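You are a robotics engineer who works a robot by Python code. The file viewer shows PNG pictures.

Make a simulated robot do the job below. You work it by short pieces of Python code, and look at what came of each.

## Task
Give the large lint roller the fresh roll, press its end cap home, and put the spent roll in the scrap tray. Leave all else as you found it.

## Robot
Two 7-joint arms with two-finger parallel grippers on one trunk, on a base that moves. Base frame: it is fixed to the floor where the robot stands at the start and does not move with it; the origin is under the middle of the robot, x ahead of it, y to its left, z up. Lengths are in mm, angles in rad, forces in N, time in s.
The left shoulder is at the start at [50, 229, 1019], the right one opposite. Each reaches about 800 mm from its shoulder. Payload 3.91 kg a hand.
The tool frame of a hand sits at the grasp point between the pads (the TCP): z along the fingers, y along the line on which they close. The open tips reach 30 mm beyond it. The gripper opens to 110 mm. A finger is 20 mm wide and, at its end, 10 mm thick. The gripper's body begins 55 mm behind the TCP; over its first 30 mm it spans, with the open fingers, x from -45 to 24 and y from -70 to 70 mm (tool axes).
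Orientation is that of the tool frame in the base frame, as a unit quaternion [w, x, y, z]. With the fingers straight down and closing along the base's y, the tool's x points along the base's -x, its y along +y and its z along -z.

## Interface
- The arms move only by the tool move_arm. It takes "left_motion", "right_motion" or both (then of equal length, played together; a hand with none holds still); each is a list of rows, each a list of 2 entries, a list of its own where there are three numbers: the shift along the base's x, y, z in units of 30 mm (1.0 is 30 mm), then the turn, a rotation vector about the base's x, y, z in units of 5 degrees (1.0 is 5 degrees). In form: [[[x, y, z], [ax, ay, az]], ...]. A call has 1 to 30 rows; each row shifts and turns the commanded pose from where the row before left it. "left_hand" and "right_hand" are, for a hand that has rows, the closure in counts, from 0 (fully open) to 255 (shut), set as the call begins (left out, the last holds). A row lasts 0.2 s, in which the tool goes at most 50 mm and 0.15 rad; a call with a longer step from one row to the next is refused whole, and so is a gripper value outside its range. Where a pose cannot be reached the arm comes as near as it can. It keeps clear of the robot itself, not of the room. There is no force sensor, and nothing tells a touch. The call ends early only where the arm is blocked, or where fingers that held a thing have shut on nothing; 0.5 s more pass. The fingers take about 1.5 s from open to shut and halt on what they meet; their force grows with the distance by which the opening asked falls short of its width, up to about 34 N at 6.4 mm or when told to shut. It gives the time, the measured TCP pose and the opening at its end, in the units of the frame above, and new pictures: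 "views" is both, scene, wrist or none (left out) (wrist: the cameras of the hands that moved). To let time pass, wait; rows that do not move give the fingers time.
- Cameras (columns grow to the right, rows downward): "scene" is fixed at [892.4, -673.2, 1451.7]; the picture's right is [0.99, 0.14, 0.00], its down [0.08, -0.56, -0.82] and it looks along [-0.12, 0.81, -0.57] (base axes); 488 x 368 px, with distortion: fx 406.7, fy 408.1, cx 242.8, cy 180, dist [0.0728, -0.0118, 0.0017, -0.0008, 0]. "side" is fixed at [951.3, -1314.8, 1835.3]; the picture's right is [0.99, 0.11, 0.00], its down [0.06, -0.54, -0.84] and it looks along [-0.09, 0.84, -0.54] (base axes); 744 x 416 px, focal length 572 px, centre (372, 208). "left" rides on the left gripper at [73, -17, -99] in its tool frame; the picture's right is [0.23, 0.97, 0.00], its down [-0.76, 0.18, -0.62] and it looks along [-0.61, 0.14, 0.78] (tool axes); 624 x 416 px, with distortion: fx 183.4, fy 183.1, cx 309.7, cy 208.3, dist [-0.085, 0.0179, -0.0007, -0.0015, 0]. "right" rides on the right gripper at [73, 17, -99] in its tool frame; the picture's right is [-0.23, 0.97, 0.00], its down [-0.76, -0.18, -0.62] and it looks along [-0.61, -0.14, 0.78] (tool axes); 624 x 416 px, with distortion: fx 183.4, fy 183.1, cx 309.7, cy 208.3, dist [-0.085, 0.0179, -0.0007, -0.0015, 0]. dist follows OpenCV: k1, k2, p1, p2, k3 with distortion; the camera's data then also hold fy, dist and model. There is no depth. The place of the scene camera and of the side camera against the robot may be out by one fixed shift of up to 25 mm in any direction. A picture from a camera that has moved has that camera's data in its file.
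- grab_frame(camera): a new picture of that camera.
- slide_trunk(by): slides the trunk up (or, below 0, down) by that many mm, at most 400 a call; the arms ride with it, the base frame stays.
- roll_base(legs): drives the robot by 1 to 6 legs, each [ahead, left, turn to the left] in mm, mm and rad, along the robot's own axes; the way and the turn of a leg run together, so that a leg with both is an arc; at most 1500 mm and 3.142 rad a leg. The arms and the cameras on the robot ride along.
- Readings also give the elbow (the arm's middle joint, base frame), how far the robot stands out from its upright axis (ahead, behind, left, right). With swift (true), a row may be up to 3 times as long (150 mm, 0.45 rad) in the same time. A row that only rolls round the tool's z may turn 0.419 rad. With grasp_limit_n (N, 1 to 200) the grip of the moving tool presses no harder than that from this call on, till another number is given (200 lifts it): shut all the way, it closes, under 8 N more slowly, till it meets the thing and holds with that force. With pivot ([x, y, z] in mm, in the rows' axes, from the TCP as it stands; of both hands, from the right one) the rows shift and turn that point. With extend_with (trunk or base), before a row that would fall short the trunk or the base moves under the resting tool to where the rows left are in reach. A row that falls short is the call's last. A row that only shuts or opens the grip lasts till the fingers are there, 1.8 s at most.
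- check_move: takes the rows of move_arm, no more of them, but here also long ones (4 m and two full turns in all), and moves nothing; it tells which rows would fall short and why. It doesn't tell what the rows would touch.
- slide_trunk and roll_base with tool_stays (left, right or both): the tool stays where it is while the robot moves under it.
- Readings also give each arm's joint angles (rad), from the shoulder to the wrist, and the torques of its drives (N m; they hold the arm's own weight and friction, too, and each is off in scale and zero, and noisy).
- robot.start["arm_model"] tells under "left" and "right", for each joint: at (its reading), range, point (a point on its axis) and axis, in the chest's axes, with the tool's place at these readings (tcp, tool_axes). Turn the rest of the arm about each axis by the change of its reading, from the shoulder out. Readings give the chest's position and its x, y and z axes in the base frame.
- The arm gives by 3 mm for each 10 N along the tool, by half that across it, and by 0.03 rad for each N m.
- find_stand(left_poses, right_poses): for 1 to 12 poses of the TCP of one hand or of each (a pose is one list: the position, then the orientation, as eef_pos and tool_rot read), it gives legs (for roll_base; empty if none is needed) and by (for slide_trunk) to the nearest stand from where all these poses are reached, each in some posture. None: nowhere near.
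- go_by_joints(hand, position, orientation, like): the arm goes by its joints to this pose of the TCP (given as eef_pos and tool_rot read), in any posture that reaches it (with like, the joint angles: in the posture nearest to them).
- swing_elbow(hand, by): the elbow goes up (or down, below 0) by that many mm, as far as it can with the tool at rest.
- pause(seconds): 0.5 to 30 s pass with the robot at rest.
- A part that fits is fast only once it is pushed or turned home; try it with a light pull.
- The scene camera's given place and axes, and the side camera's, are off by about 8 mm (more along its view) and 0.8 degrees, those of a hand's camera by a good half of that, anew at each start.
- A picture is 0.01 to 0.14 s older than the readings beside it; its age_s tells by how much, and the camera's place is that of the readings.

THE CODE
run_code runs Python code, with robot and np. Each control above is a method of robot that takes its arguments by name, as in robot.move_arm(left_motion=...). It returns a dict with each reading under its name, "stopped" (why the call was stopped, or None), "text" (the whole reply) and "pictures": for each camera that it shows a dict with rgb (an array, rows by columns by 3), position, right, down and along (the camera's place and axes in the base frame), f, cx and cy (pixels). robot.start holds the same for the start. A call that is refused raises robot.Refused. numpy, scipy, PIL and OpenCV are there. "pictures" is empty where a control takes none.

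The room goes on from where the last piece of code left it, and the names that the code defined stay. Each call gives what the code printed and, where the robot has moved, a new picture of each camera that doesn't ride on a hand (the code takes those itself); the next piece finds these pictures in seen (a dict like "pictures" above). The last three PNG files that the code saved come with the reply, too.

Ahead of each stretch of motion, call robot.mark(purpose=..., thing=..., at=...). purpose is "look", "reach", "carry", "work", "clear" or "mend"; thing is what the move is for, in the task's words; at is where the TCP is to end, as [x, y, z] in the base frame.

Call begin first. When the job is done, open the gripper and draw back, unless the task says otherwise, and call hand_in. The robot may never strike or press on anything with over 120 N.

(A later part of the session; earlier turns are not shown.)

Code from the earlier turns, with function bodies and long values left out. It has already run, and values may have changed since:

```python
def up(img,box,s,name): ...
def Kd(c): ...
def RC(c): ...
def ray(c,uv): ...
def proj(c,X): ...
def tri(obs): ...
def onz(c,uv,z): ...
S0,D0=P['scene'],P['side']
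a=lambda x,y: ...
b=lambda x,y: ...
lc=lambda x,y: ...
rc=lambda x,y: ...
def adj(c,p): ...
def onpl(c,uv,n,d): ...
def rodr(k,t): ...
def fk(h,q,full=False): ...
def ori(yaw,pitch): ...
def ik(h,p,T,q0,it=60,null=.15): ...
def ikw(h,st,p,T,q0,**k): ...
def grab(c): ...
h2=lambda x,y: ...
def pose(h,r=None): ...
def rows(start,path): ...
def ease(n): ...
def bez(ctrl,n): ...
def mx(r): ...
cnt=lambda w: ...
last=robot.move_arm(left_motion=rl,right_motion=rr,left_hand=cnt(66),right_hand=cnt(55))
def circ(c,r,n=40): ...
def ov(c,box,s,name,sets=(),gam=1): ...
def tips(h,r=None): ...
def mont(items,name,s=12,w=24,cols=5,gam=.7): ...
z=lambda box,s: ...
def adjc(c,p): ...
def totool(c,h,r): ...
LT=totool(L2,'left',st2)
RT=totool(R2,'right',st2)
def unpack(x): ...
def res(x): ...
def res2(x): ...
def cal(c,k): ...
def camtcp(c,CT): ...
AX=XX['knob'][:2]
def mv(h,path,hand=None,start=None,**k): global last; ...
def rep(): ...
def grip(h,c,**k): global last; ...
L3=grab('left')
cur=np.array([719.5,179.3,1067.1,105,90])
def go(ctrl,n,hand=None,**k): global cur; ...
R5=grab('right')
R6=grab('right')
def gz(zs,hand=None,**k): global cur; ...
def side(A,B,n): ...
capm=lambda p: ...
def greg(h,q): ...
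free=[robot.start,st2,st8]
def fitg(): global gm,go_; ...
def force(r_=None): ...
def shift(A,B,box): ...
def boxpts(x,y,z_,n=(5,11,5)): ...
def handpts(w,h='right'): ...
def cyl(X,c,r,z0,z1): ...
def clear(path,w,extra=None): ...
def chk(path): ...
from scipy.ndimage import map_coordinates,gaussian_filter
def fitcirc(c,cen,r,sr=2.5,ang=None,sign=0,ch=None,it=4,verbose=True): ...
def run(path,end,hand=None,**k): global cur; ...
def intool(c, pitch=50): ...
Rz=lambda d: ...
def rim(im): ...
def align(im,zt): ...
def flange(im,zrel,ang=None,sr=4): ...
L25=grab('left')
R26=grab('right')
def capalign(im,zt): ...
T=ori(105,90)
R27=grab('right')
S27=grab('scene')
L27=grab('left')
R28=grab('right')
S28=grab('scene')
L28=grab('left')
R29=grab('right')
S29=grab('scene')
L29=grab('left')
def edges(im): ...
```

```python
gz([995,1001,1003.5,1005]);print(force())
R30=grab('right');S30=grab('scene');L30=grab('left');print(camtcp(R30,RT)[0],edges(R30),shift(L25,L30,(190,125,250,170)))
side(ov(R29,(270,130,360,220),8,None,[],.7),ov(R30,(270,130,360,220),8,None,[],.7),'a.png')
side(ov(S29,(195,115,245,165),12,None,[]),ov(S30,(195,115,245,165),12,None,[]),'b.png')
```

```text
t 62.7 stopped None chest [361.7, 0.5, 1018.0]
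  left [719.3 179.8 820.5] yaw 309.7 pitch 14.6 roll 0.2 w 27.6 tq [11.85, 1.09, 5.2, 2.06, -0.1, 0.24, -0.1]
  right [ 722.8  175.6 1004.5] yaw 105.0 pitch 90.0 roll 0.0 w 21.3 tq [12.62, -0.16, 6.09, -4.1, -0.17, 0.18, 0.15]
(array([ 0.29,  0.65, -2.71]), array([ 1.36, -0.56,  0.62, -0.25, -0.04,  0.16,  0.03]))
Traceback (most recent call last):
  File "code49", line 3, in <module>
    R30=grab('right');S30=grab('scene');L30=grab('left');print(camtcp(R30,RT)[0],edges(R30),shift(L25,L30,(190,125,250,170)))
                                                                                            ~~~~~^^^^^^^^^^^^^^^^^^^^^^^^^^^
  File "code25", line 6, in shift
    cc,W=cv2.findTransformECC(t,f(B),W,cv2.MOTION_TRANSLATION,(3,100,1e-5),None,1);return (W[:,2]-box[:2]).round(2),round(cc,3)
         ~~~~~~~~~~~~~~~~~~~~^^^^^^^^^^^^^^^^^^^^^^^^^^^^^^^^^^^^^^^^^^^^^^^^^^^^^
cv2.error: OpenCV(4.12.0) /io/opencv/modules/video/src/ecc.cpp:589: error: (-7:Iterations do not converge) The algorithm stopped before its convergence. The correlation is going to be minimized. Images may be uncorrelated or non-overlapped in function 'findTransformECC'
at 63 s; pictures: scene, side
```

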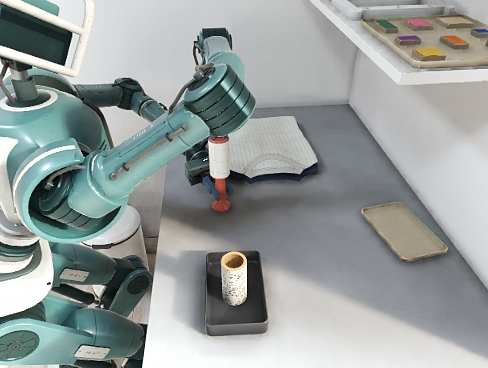

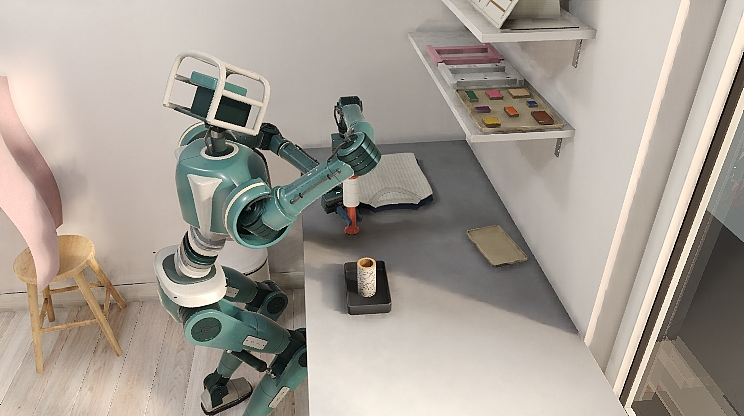

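```python
print(camtcp(R30,RT)[0],edges(R29),edges(R30),camtcp(L29,LT)[0],camtcp(L30,LT)[0])
print(shift(L25,L30,(60,240,140,310)),shift(L25,L30,(275,130,375,200)))
side(ov(R29,(270,130,360,220),8,None,[],.7),ov(R30,(270,130,360,220),8,None,[],.7),'a.png')
side(ov(S29,(195,115,245,165),12,None,[]),ov(S30,(195,115,245,165),12,None,[]),'b.png')
```

```text
[ 722.96  175.99 1003.52] (np.float64(24.1), np.float64(27.9)) (np.float64(24.1), np.float64(27.9)) [719.7  180.94 817.8 ] [720.   180.54 820.18]
(array([-0.35,  0.38]), 0.996) (array([-0.29, -0.06]), 0.974)
at 63 s; pictures: a.png, b.png
```

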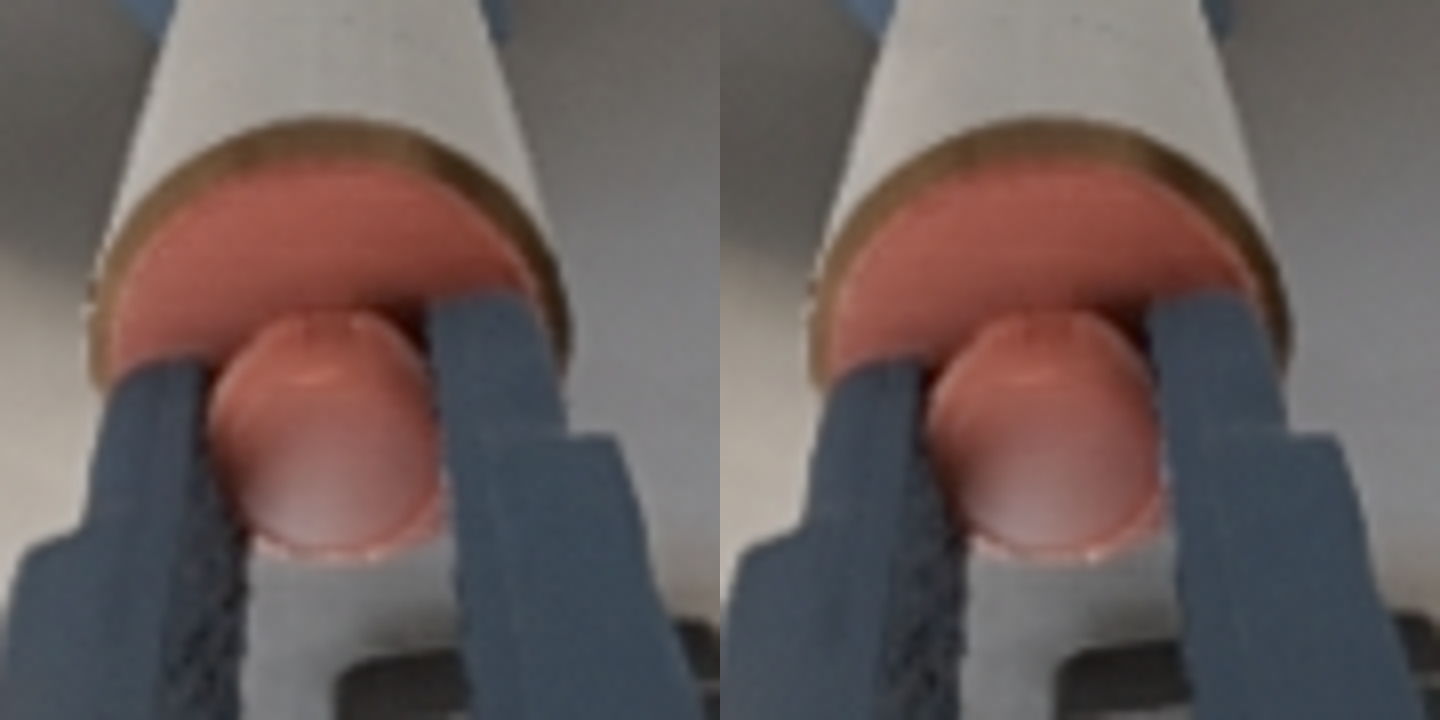

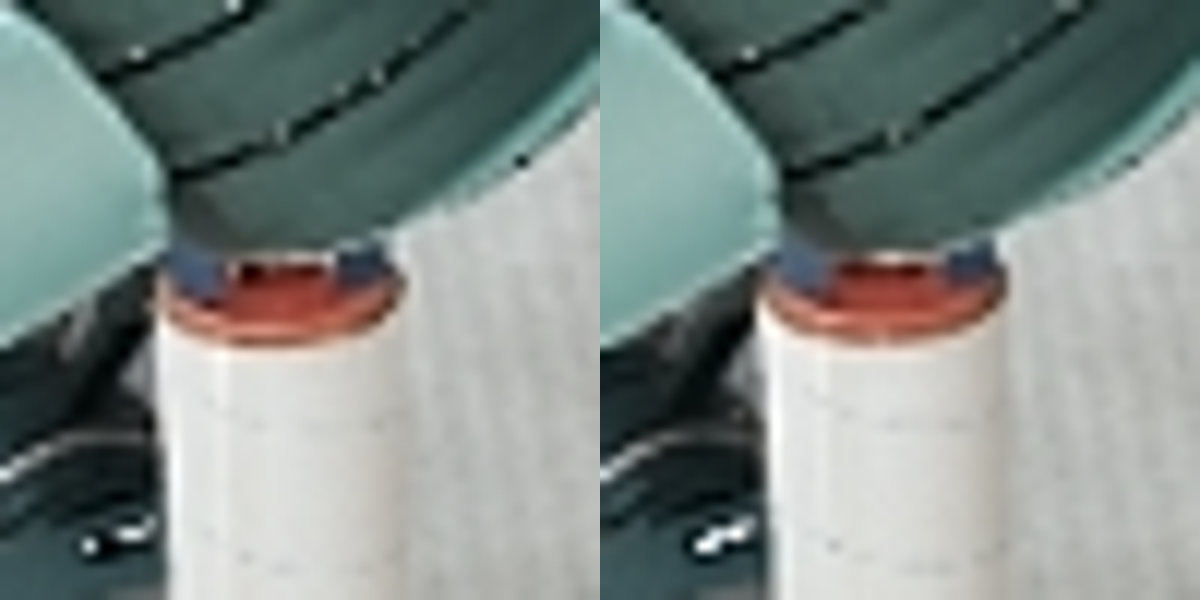

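```python
robot.mark(purpose='clear',thing='large lint roller',at=[723,176.6,1002])
gz([1002]);print(force())
Z=[[[0,0,0],[0,0,0]]]
last=robot.move_arm(left_motion=Z,right_motion=Z,left_hand=cnt(80),right_hand=cnt(70));rep()
R31=grab('right');L31=grab('left')
side(ov(R5,(270,130,360,220),8,None,[],.7),ov(R31,(270,130,360,220),8,None,[],.7),'a.png')
side(ov(L3,(220,100,400,280),4,None,[],.7),ov(L31,(220,100,400,280),4,None,[],.7),'b.png')
p0=pose('left')[0];bk=-ori(310,15)[:,2]
pathL=bez([[*p0,310,15],[*(p0+bk*90),310,15],[*(p0+bk*150+[0,0,40]),310,15]],9)
pathR=bez([cur,[723,176,1090,105,90],[790,60,1100,105,90]],9)
rl=rows((p0,ori(310,15)),pathL);rr=rows((cur[:3],ori(105,90)),pathR);print(mx(rl),mx(rr),robot.check_move(left_motion=rl,right_motion=rr)['text'],[p.round() for p,T in pathR])
```

```text
t 63.7 stopped None chest [361.6, 0.5, 1018.1]
  left [719.1 181.1 817.9] yaw 309.9 pitch 14.7 roll 0.1 w 27.6 tq [12.9, 0.05, 6.26, 2.36, 0.06, 0.34, -0.07]
  right [ 723.1  175.3 1003.2] yaw 105.1 pitch 90.0 roll 0.2 w 21.3 tq [11.01, 0.09, 5.2, -3.66, -0.16, -0.02, 0.14]
(array([-0.21, -0.19,  1.14]), array([-0.27, -0.31, -0.28,  0.17, -0.03, -0.05,  0.02]))
t 64.7 stopped None chest [361.6, 0.5, 1018.1]
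  left [718.9 180.8 818.3] yaw 309.8 pitch 14.6 roll 0.1 w 80.1 tq [12.6, 0.58, 6.09, 1.96, 0.12, 0.33, -0.01]
  right [ 721.4  175.2 1001.3] yaw 105.1 pitch 89.9 roll 0.1 w 70.4 tq [10.45, 0.52, 5.11, -3.63, -0.16, 0.08, 0.11]
(np.float64(22.85203201422615), np.float64(0.0)) (np.float64(25.98280798358245), np.float64(2.2204460492503136e-16)) every row is in reach [array([ 723.,  176., 1014.]), array([ 725.,  173., 1030.]), array([ 729.,  166., 1047.]), array([ 735.,  155., 1063.]), array([ 745.,  139., 1077.]), array([ 756.,  119., 1087.]), array([ 769.,   97., 1094.]), array([ 781.,   76., 1098.]), array([ 790.,   60., 1100.])]
at 65 s; pictures: scene, side, a.png, b.png
```

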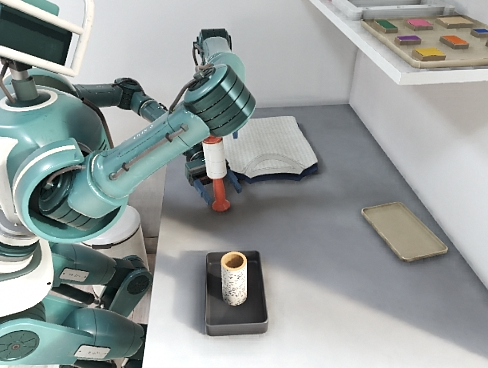

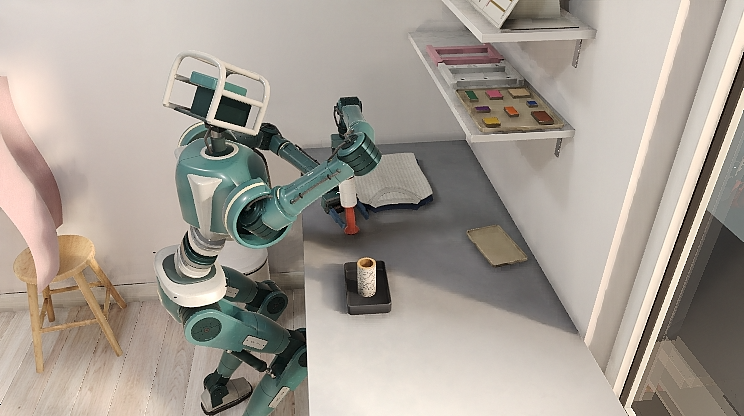

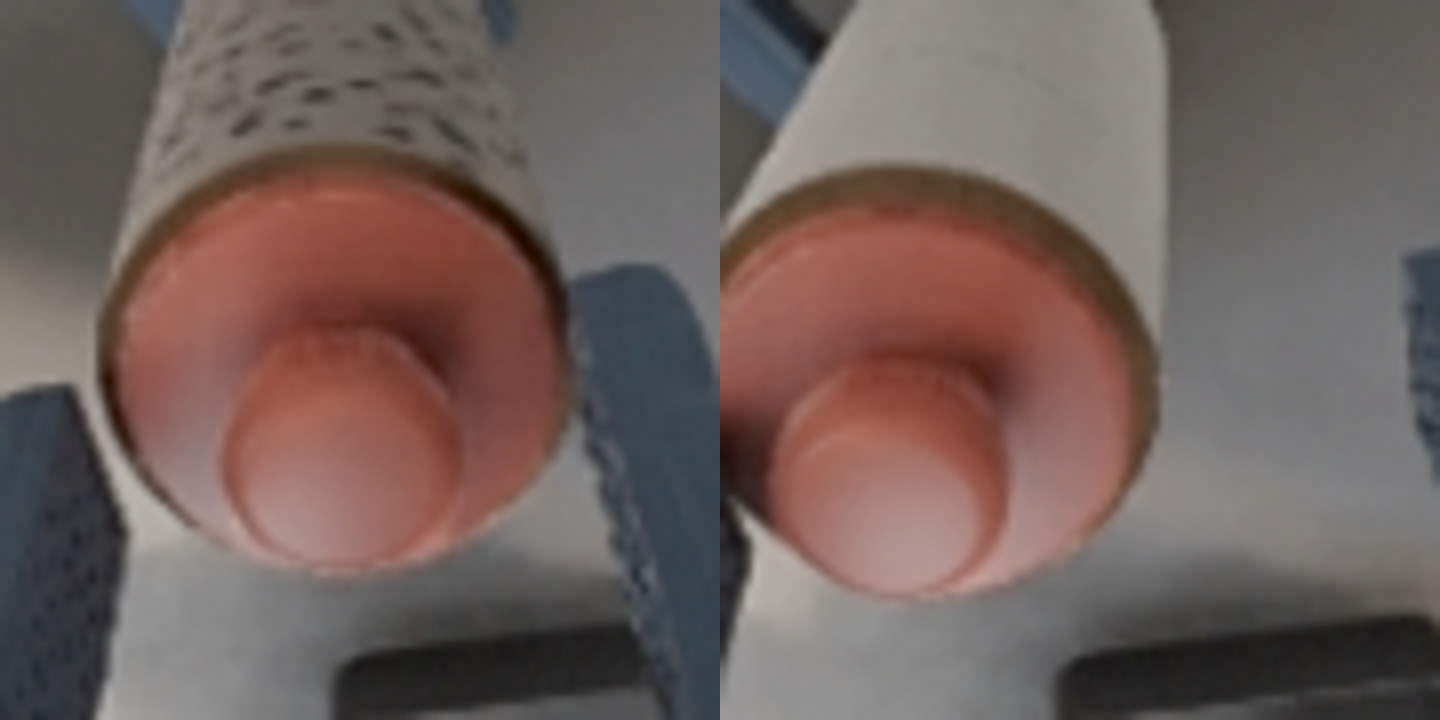

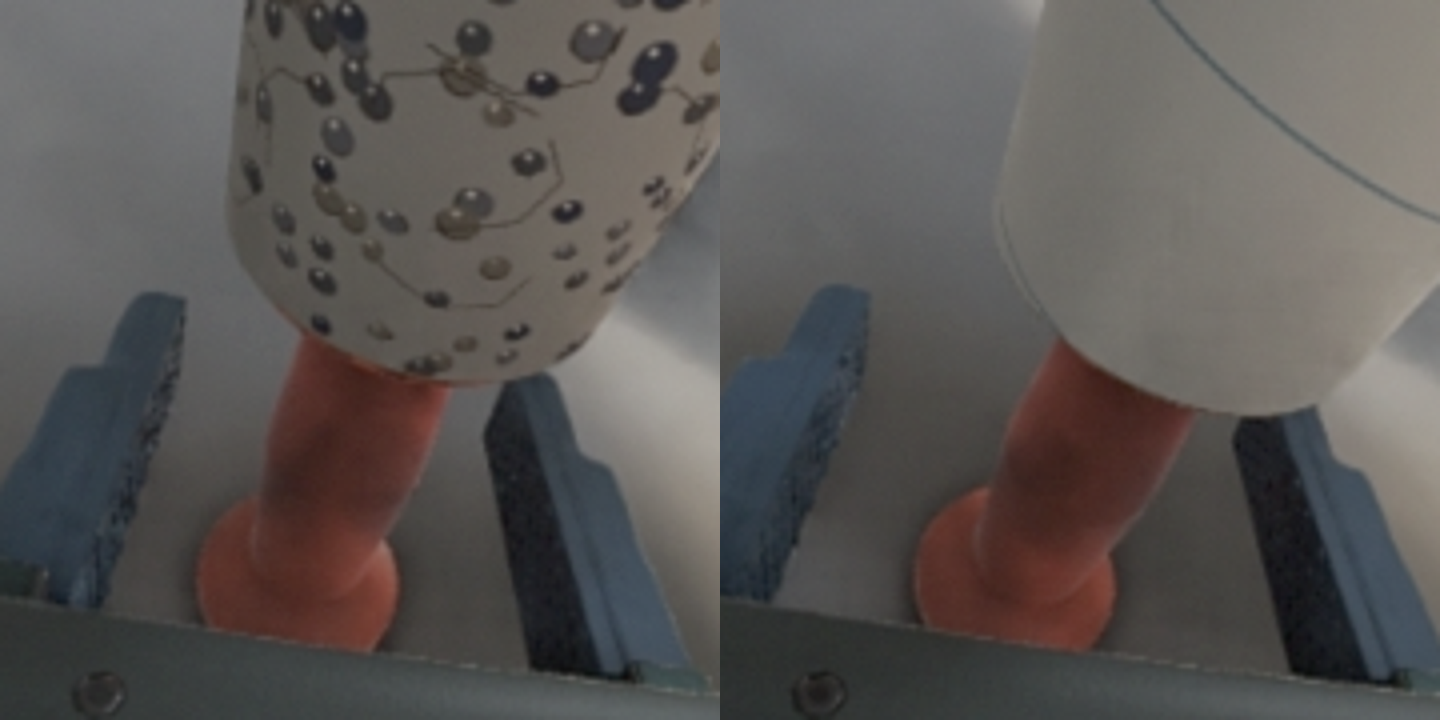

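```python
R32=grab('right');L32=grab('left');S32=grab('scene');D32=grab('side');print(force())
side(ov(R31,(230,110,390,250),5,None,[],.7),ov(R32,(230,110,390,250),5,None,[],.7),'a.png')
side(ov(S32,(180,115,260,220),10,None,[]),ov(D32,(320,160,380,245),12,None,[]),'b.png')
side(ov(L31,(220,100,400,280),4,None,[],.7),ov(L32,(220,100,400,280),4,None,[],.7),'c.png')
```

```text
(array([-0.08,  0.32,  1.4 ]), array([-0.8 ,  0.14, -0.37,  0.19, -0.03,  0.05, -0.01]))
at 65 s; pictures: a.png, b.png, c.png
```

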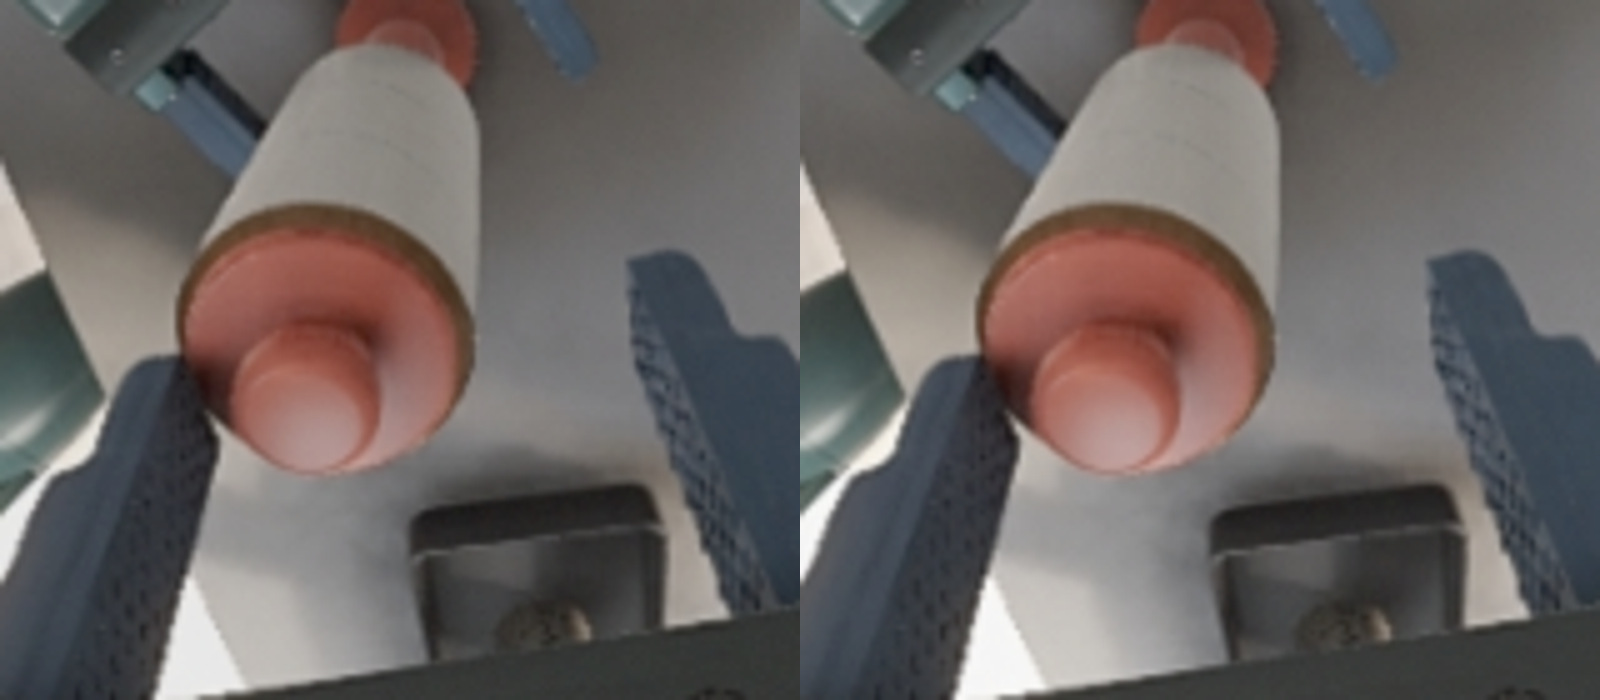

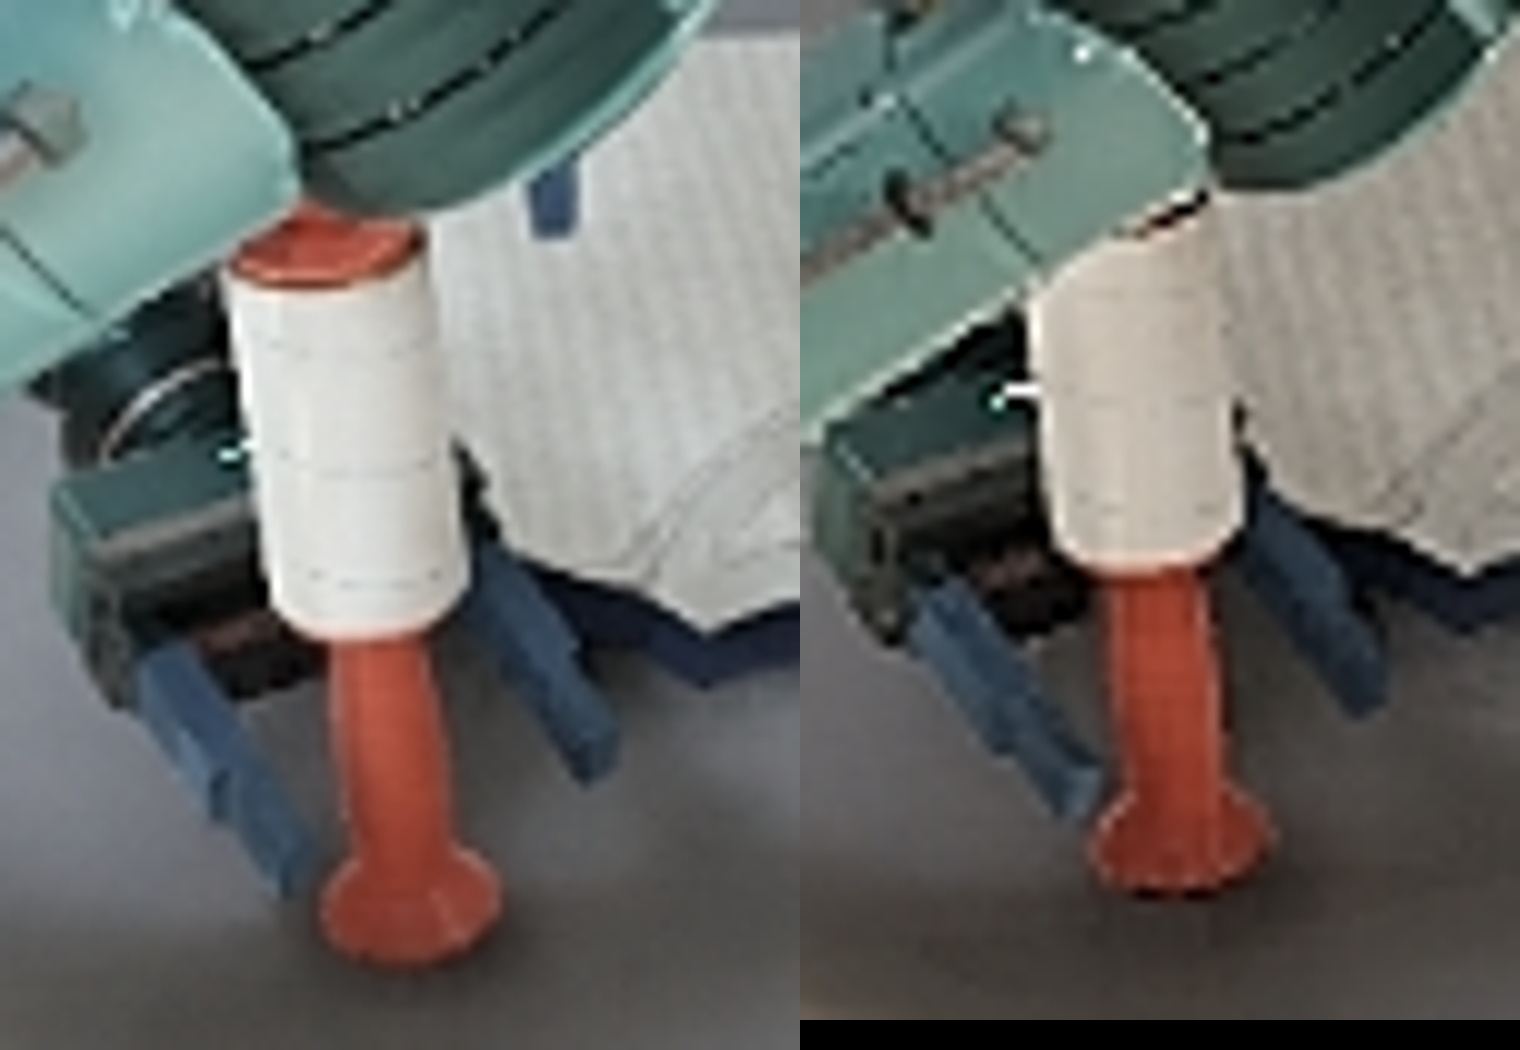

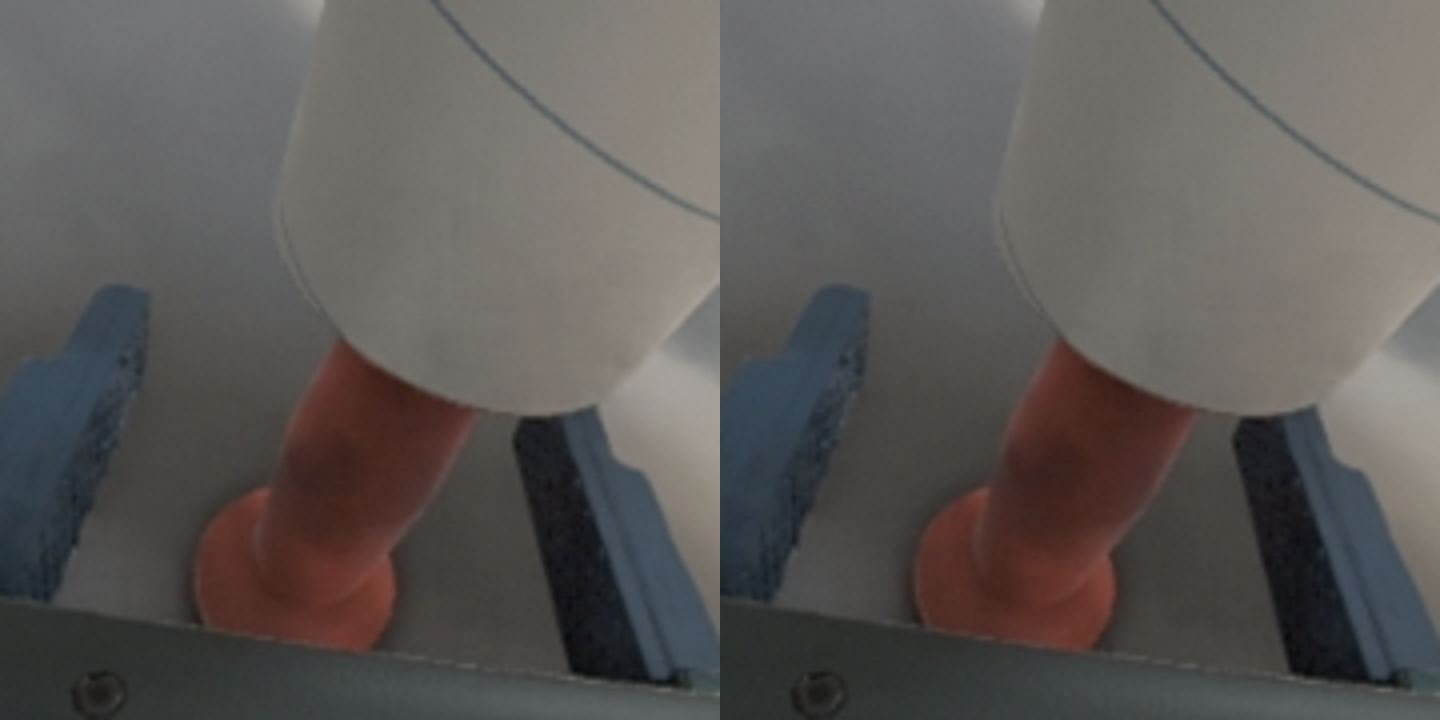

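```python
def fl2(im,g):
    c=intool(im,90);return fitcirc(c,g,22.9,3,ch=[1,-1,0],sign=-1)
f_=fl2(R32,[-1.5,15.5,-34]);print(f_,fl2(R5,[0,0,-35]))
d=Rz(105)@np.array([1.5-f_[0][0],-.3-f_[0][1],0]);print(d)
assert 10<np.linalg.norm(d)<20
tg=cur+np.r_[d*.95,0,0]
robot.mark(purpose='mend',thing='large lint roller',at=tg[:3].tolist())
run(bez([cur,tg],5),tg)
R33=grab('right');L33=grab('left');S33=grab('scene');print(fl2(R33,f_[0]))
side(ov(R32,(230,110,390,250),5,None,[],.7),ov(R33,(230,110,390,250),5,None,[],.7),'a.png')
side(ov(S0,(180,115,260,220),8,None,[]),ov(S33,(180,115,260,220),8,None,[]),'b.png')
side(ov(L3,(220,100,400,280),4,None,[],.7),ov(L33,(220,100,400,280),4,None,[],.7),'c.png')
```

```text
(array([  0.47,  15.33, -34.  ]), np.float64(23.26), np.float64(0.37)) (array([ -0.16,  -0.3 , -35.  ]), np.float64(23.24), np.float64(0.22))
[14.83  5.04  0.  ]
t 66.2 stopped None chest [361.5, 0.5, 1018.3]
  left [718.9 180.9 818.4] yaw 309.7 pitch 14.7 roll 0.1 w 80.1 tq [11.84, 0.4, 6.17, 1.82, 0.11, 0.31, -0.03]
  right [ 733.8  179.8 1002.2] yaw 105.0 pitch 89.9 roll 0.1 w 70.4 tq [11.81, -0.08, 5.37, -3.55, -0.11, 0.02, 0.12]
(array([ 0.19, -0.1 ,  0.52]), array([ 0.27, -0.45, -0.15,  0.26,  0.02, -0.  , -0.  ]))
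(array([ -0.5 ,  13.16, -34.  ]), np.float64(23.08), np.float64(0.24))
at 66 s; pictures: scene, side, a.png, b.png, c.png
```

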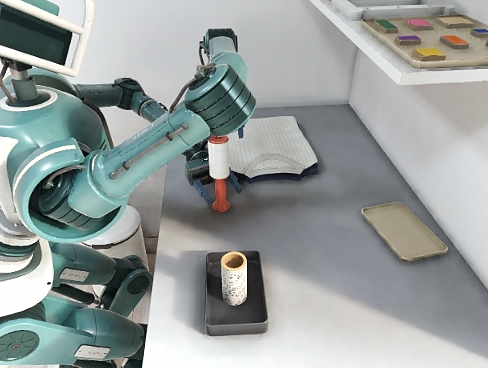

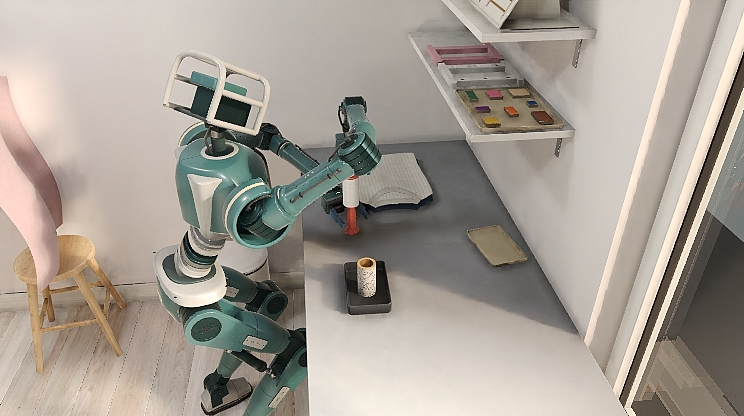

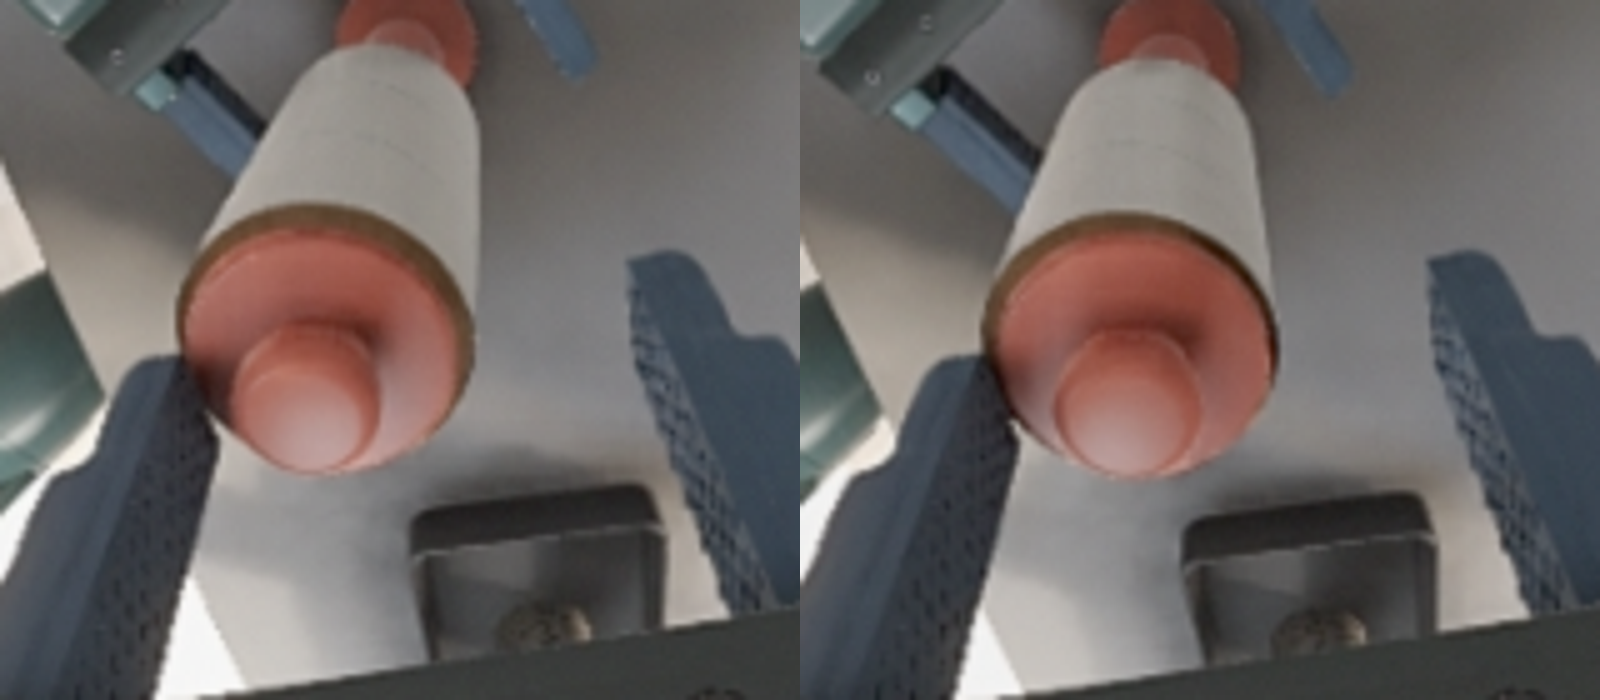

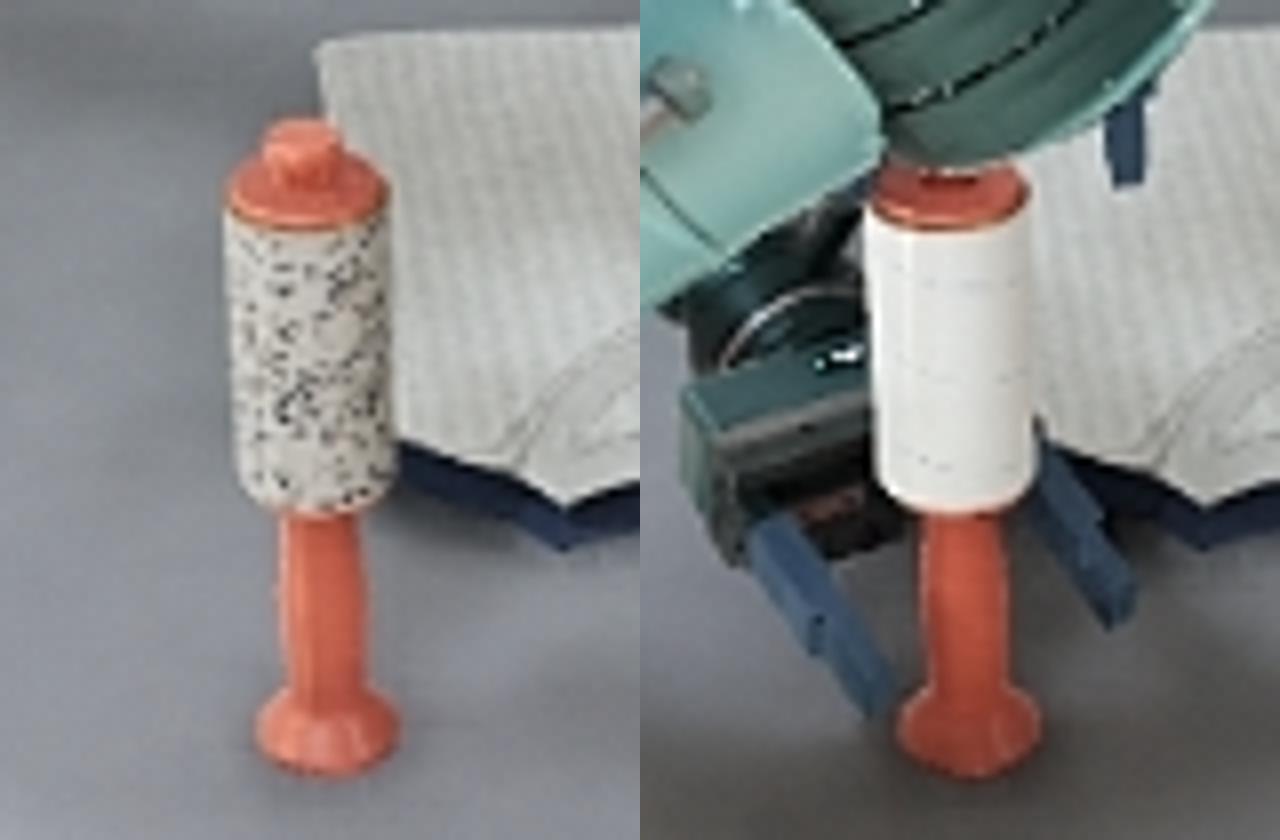

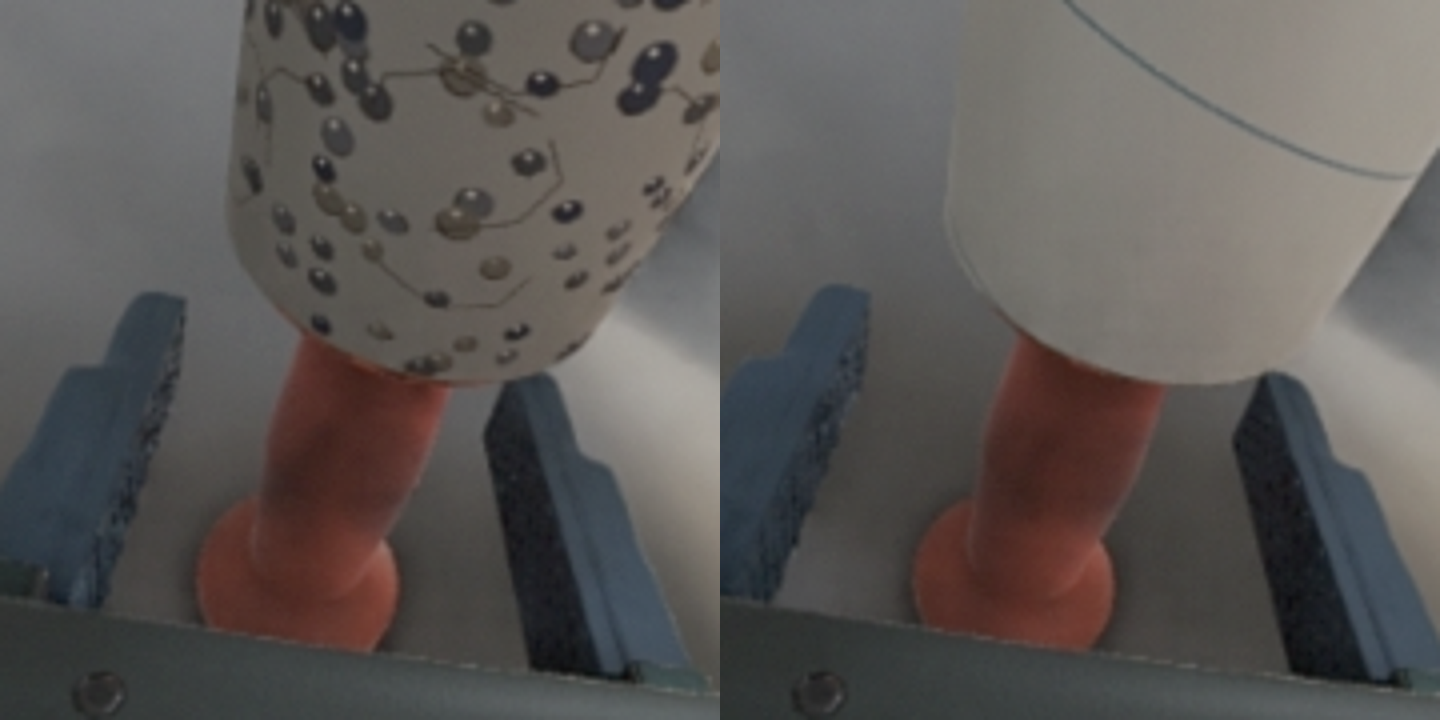

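```python
p0=pose('left')[0]
pathL=bez([[*p0,310,15],[*(p0+bk*90),310,15],[*(p0+bk*150+[0,0,40]),310,15]],10)
pathR=bez([cur,cur+[0,0,40,0,0],cur+[0,0,95,0,0],[790,70,1100,105,90]],10)
rl=rows((p0,ori(310,15)),pathL);rr=rows((cur[:3],ori(105,90)),pathR);t_=robot.check_move(left_motion=rl,right_motion=rr)['text'];print(t_,[p.round() for p,T in pathR])
assert 'every row' in t_
robot.mark(purpose='clear',thing='large lint roller',at=[790,70,1100])
last=robot.move_arm(left_motion=rl,right_motion=rr);rep()
R34=grab('right');L34=grab('left');S34=grab('scene');D34=grab('side')
side(ov(R34,(0,0,624,416),1,None,[],.8),ov(L34,(0,0,624,416),1,None,[],.8),'a.png')
side(ov(S0,(160,100,470,350),3,None,[]),ov(S34,(160,100,470,350),3,None,[]),'b.png')
u=proj(cal(R34,'right'),[*AX,968])[0].astype(int)
side(ov(R34,(u[0]-40,max(u[1]-40,0),u[0]+40,u[1]+40),8,None,[],.8),ov(L34,(260,0,400,170),5,None,[],.8),'c.png')
```

```text
every row is in reach [array([ 737.,  181., 1010.]), array([ 737.,  181., 1021.]), array([ 738.,  179., 1035.]), array([ 740.,  175., 1050.]), array([ 744.,  167., 1065.]), array([ 750.,  154., 1078.]), array([ 759.,  136., 1088.]), array([ 769.,  113., 1095.]), array([ 780.,   90., 1099.]), array([ 790.,   70., 1100.])]
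t 68.6 stopped None chest [360.5, -0.8, 1018.4]
  left [627.2 293.7 898.2] yaw 309.9 pitch 14.8 roll 0.1 w 80.1 tq [9.65, 2.52, 6.07, 1.44, 0.51, 0.28, -0.05]
  right [ 788.    70.5 1101.3] yaw 105.1 pitch 89.8 roll 0.1 w 70.4 tq [9.43, -3.41, 5.05, -4.11, -0.12, 0.16, 0.11]
at 69 s; pictures: scene, side, a.png, b.png, c.png
```

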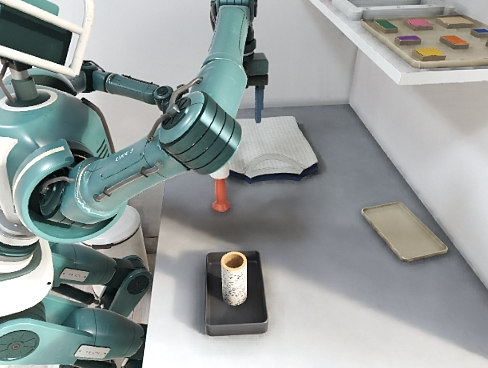

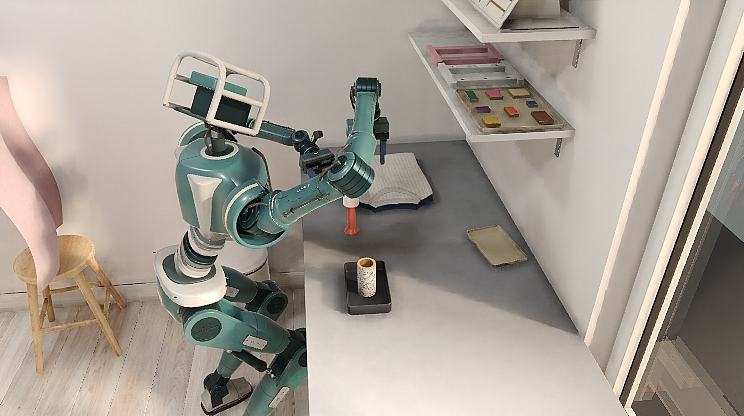

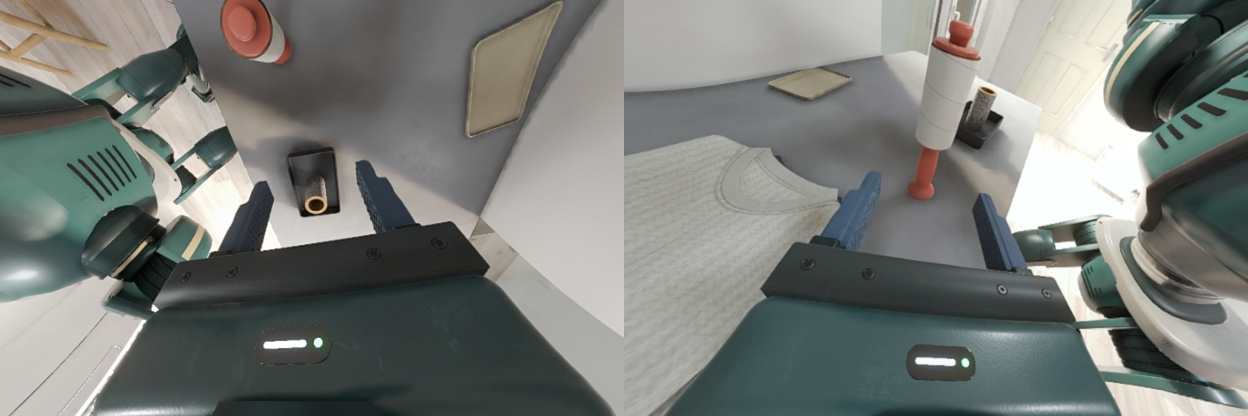

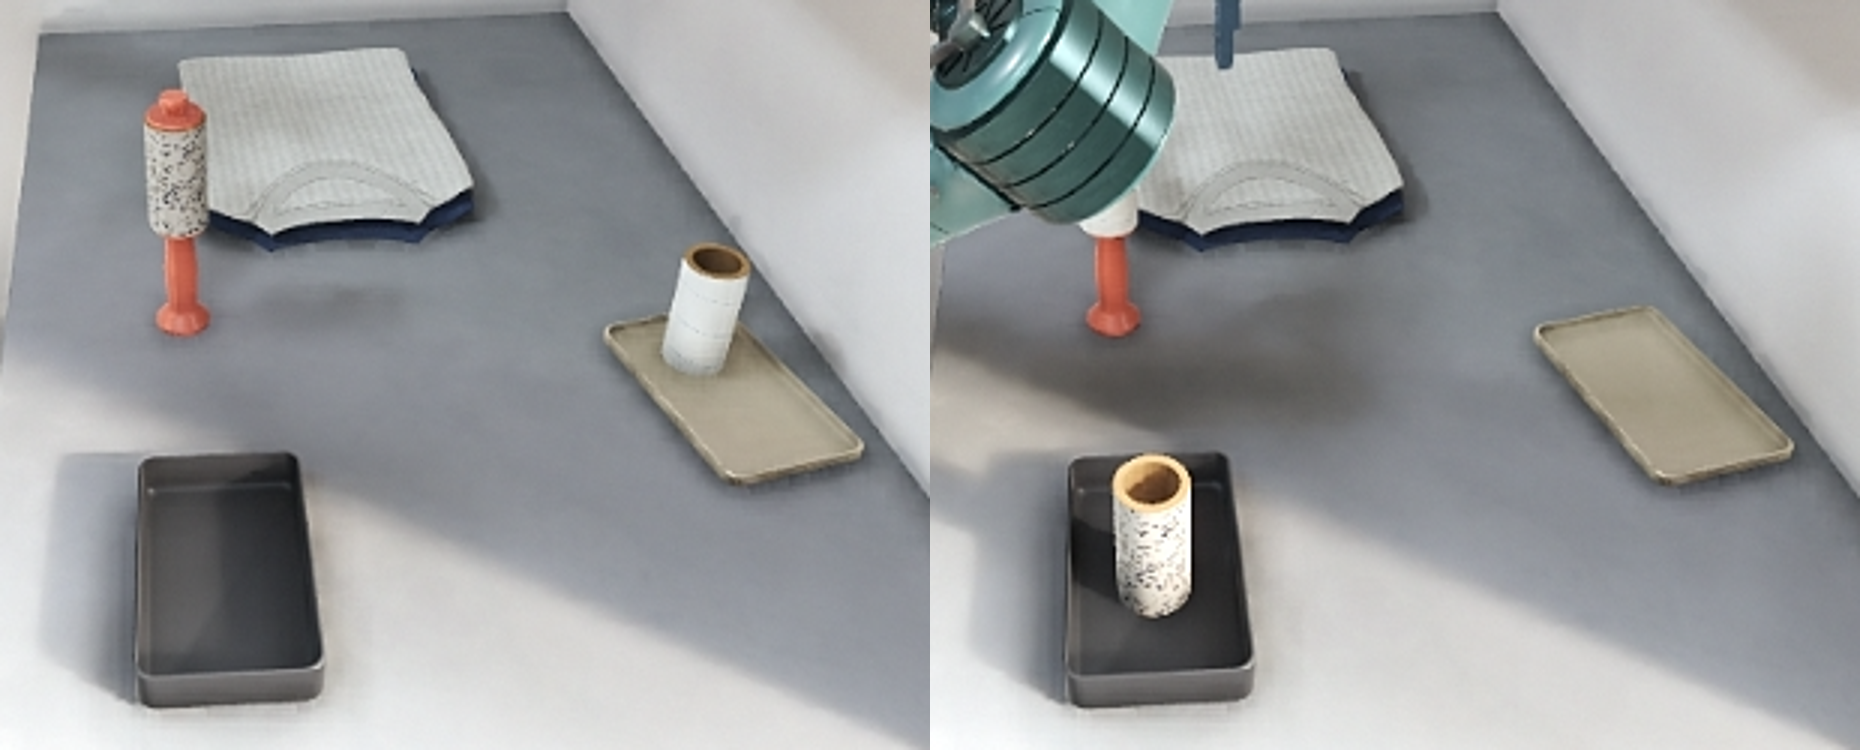

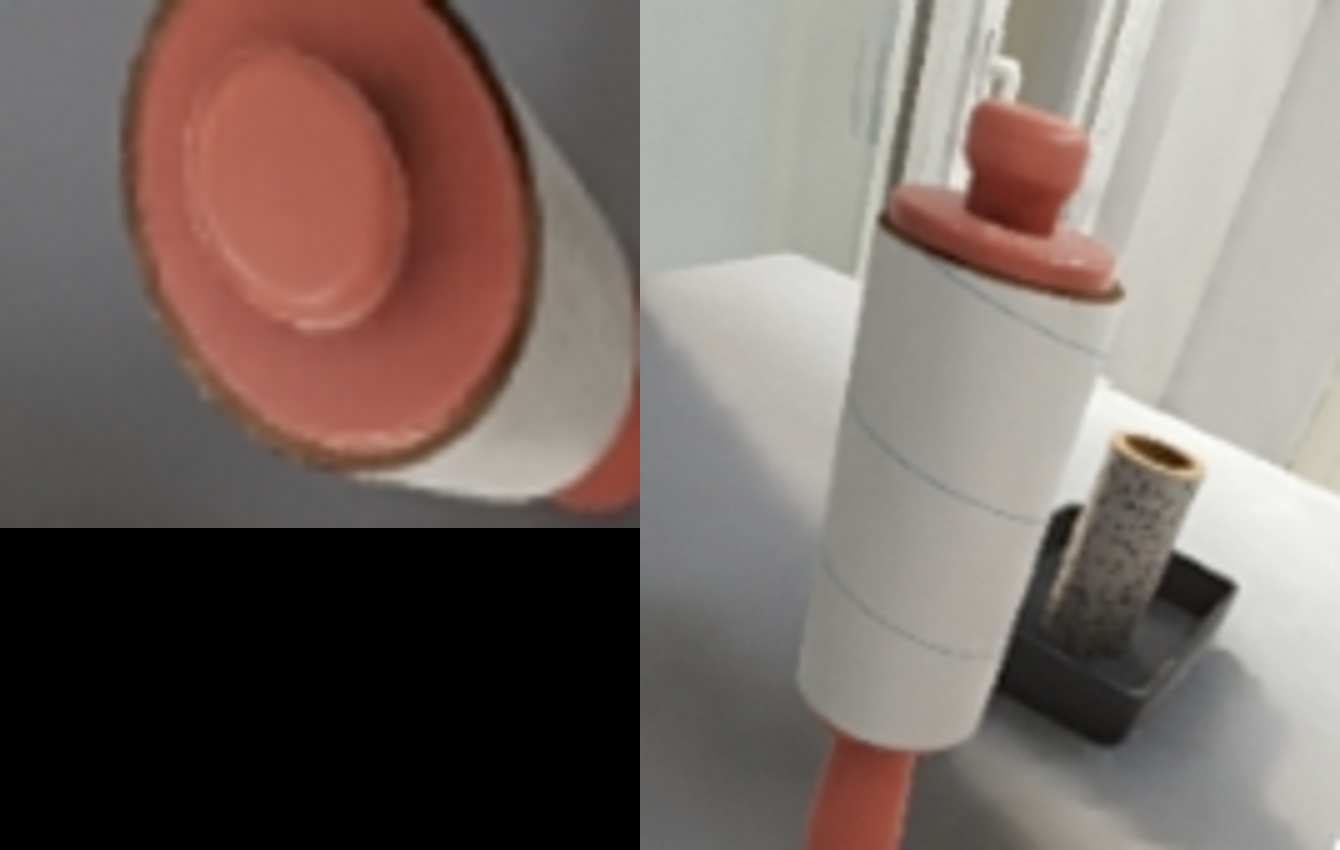

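Request:
hand_in()

```text
Handed in.
```

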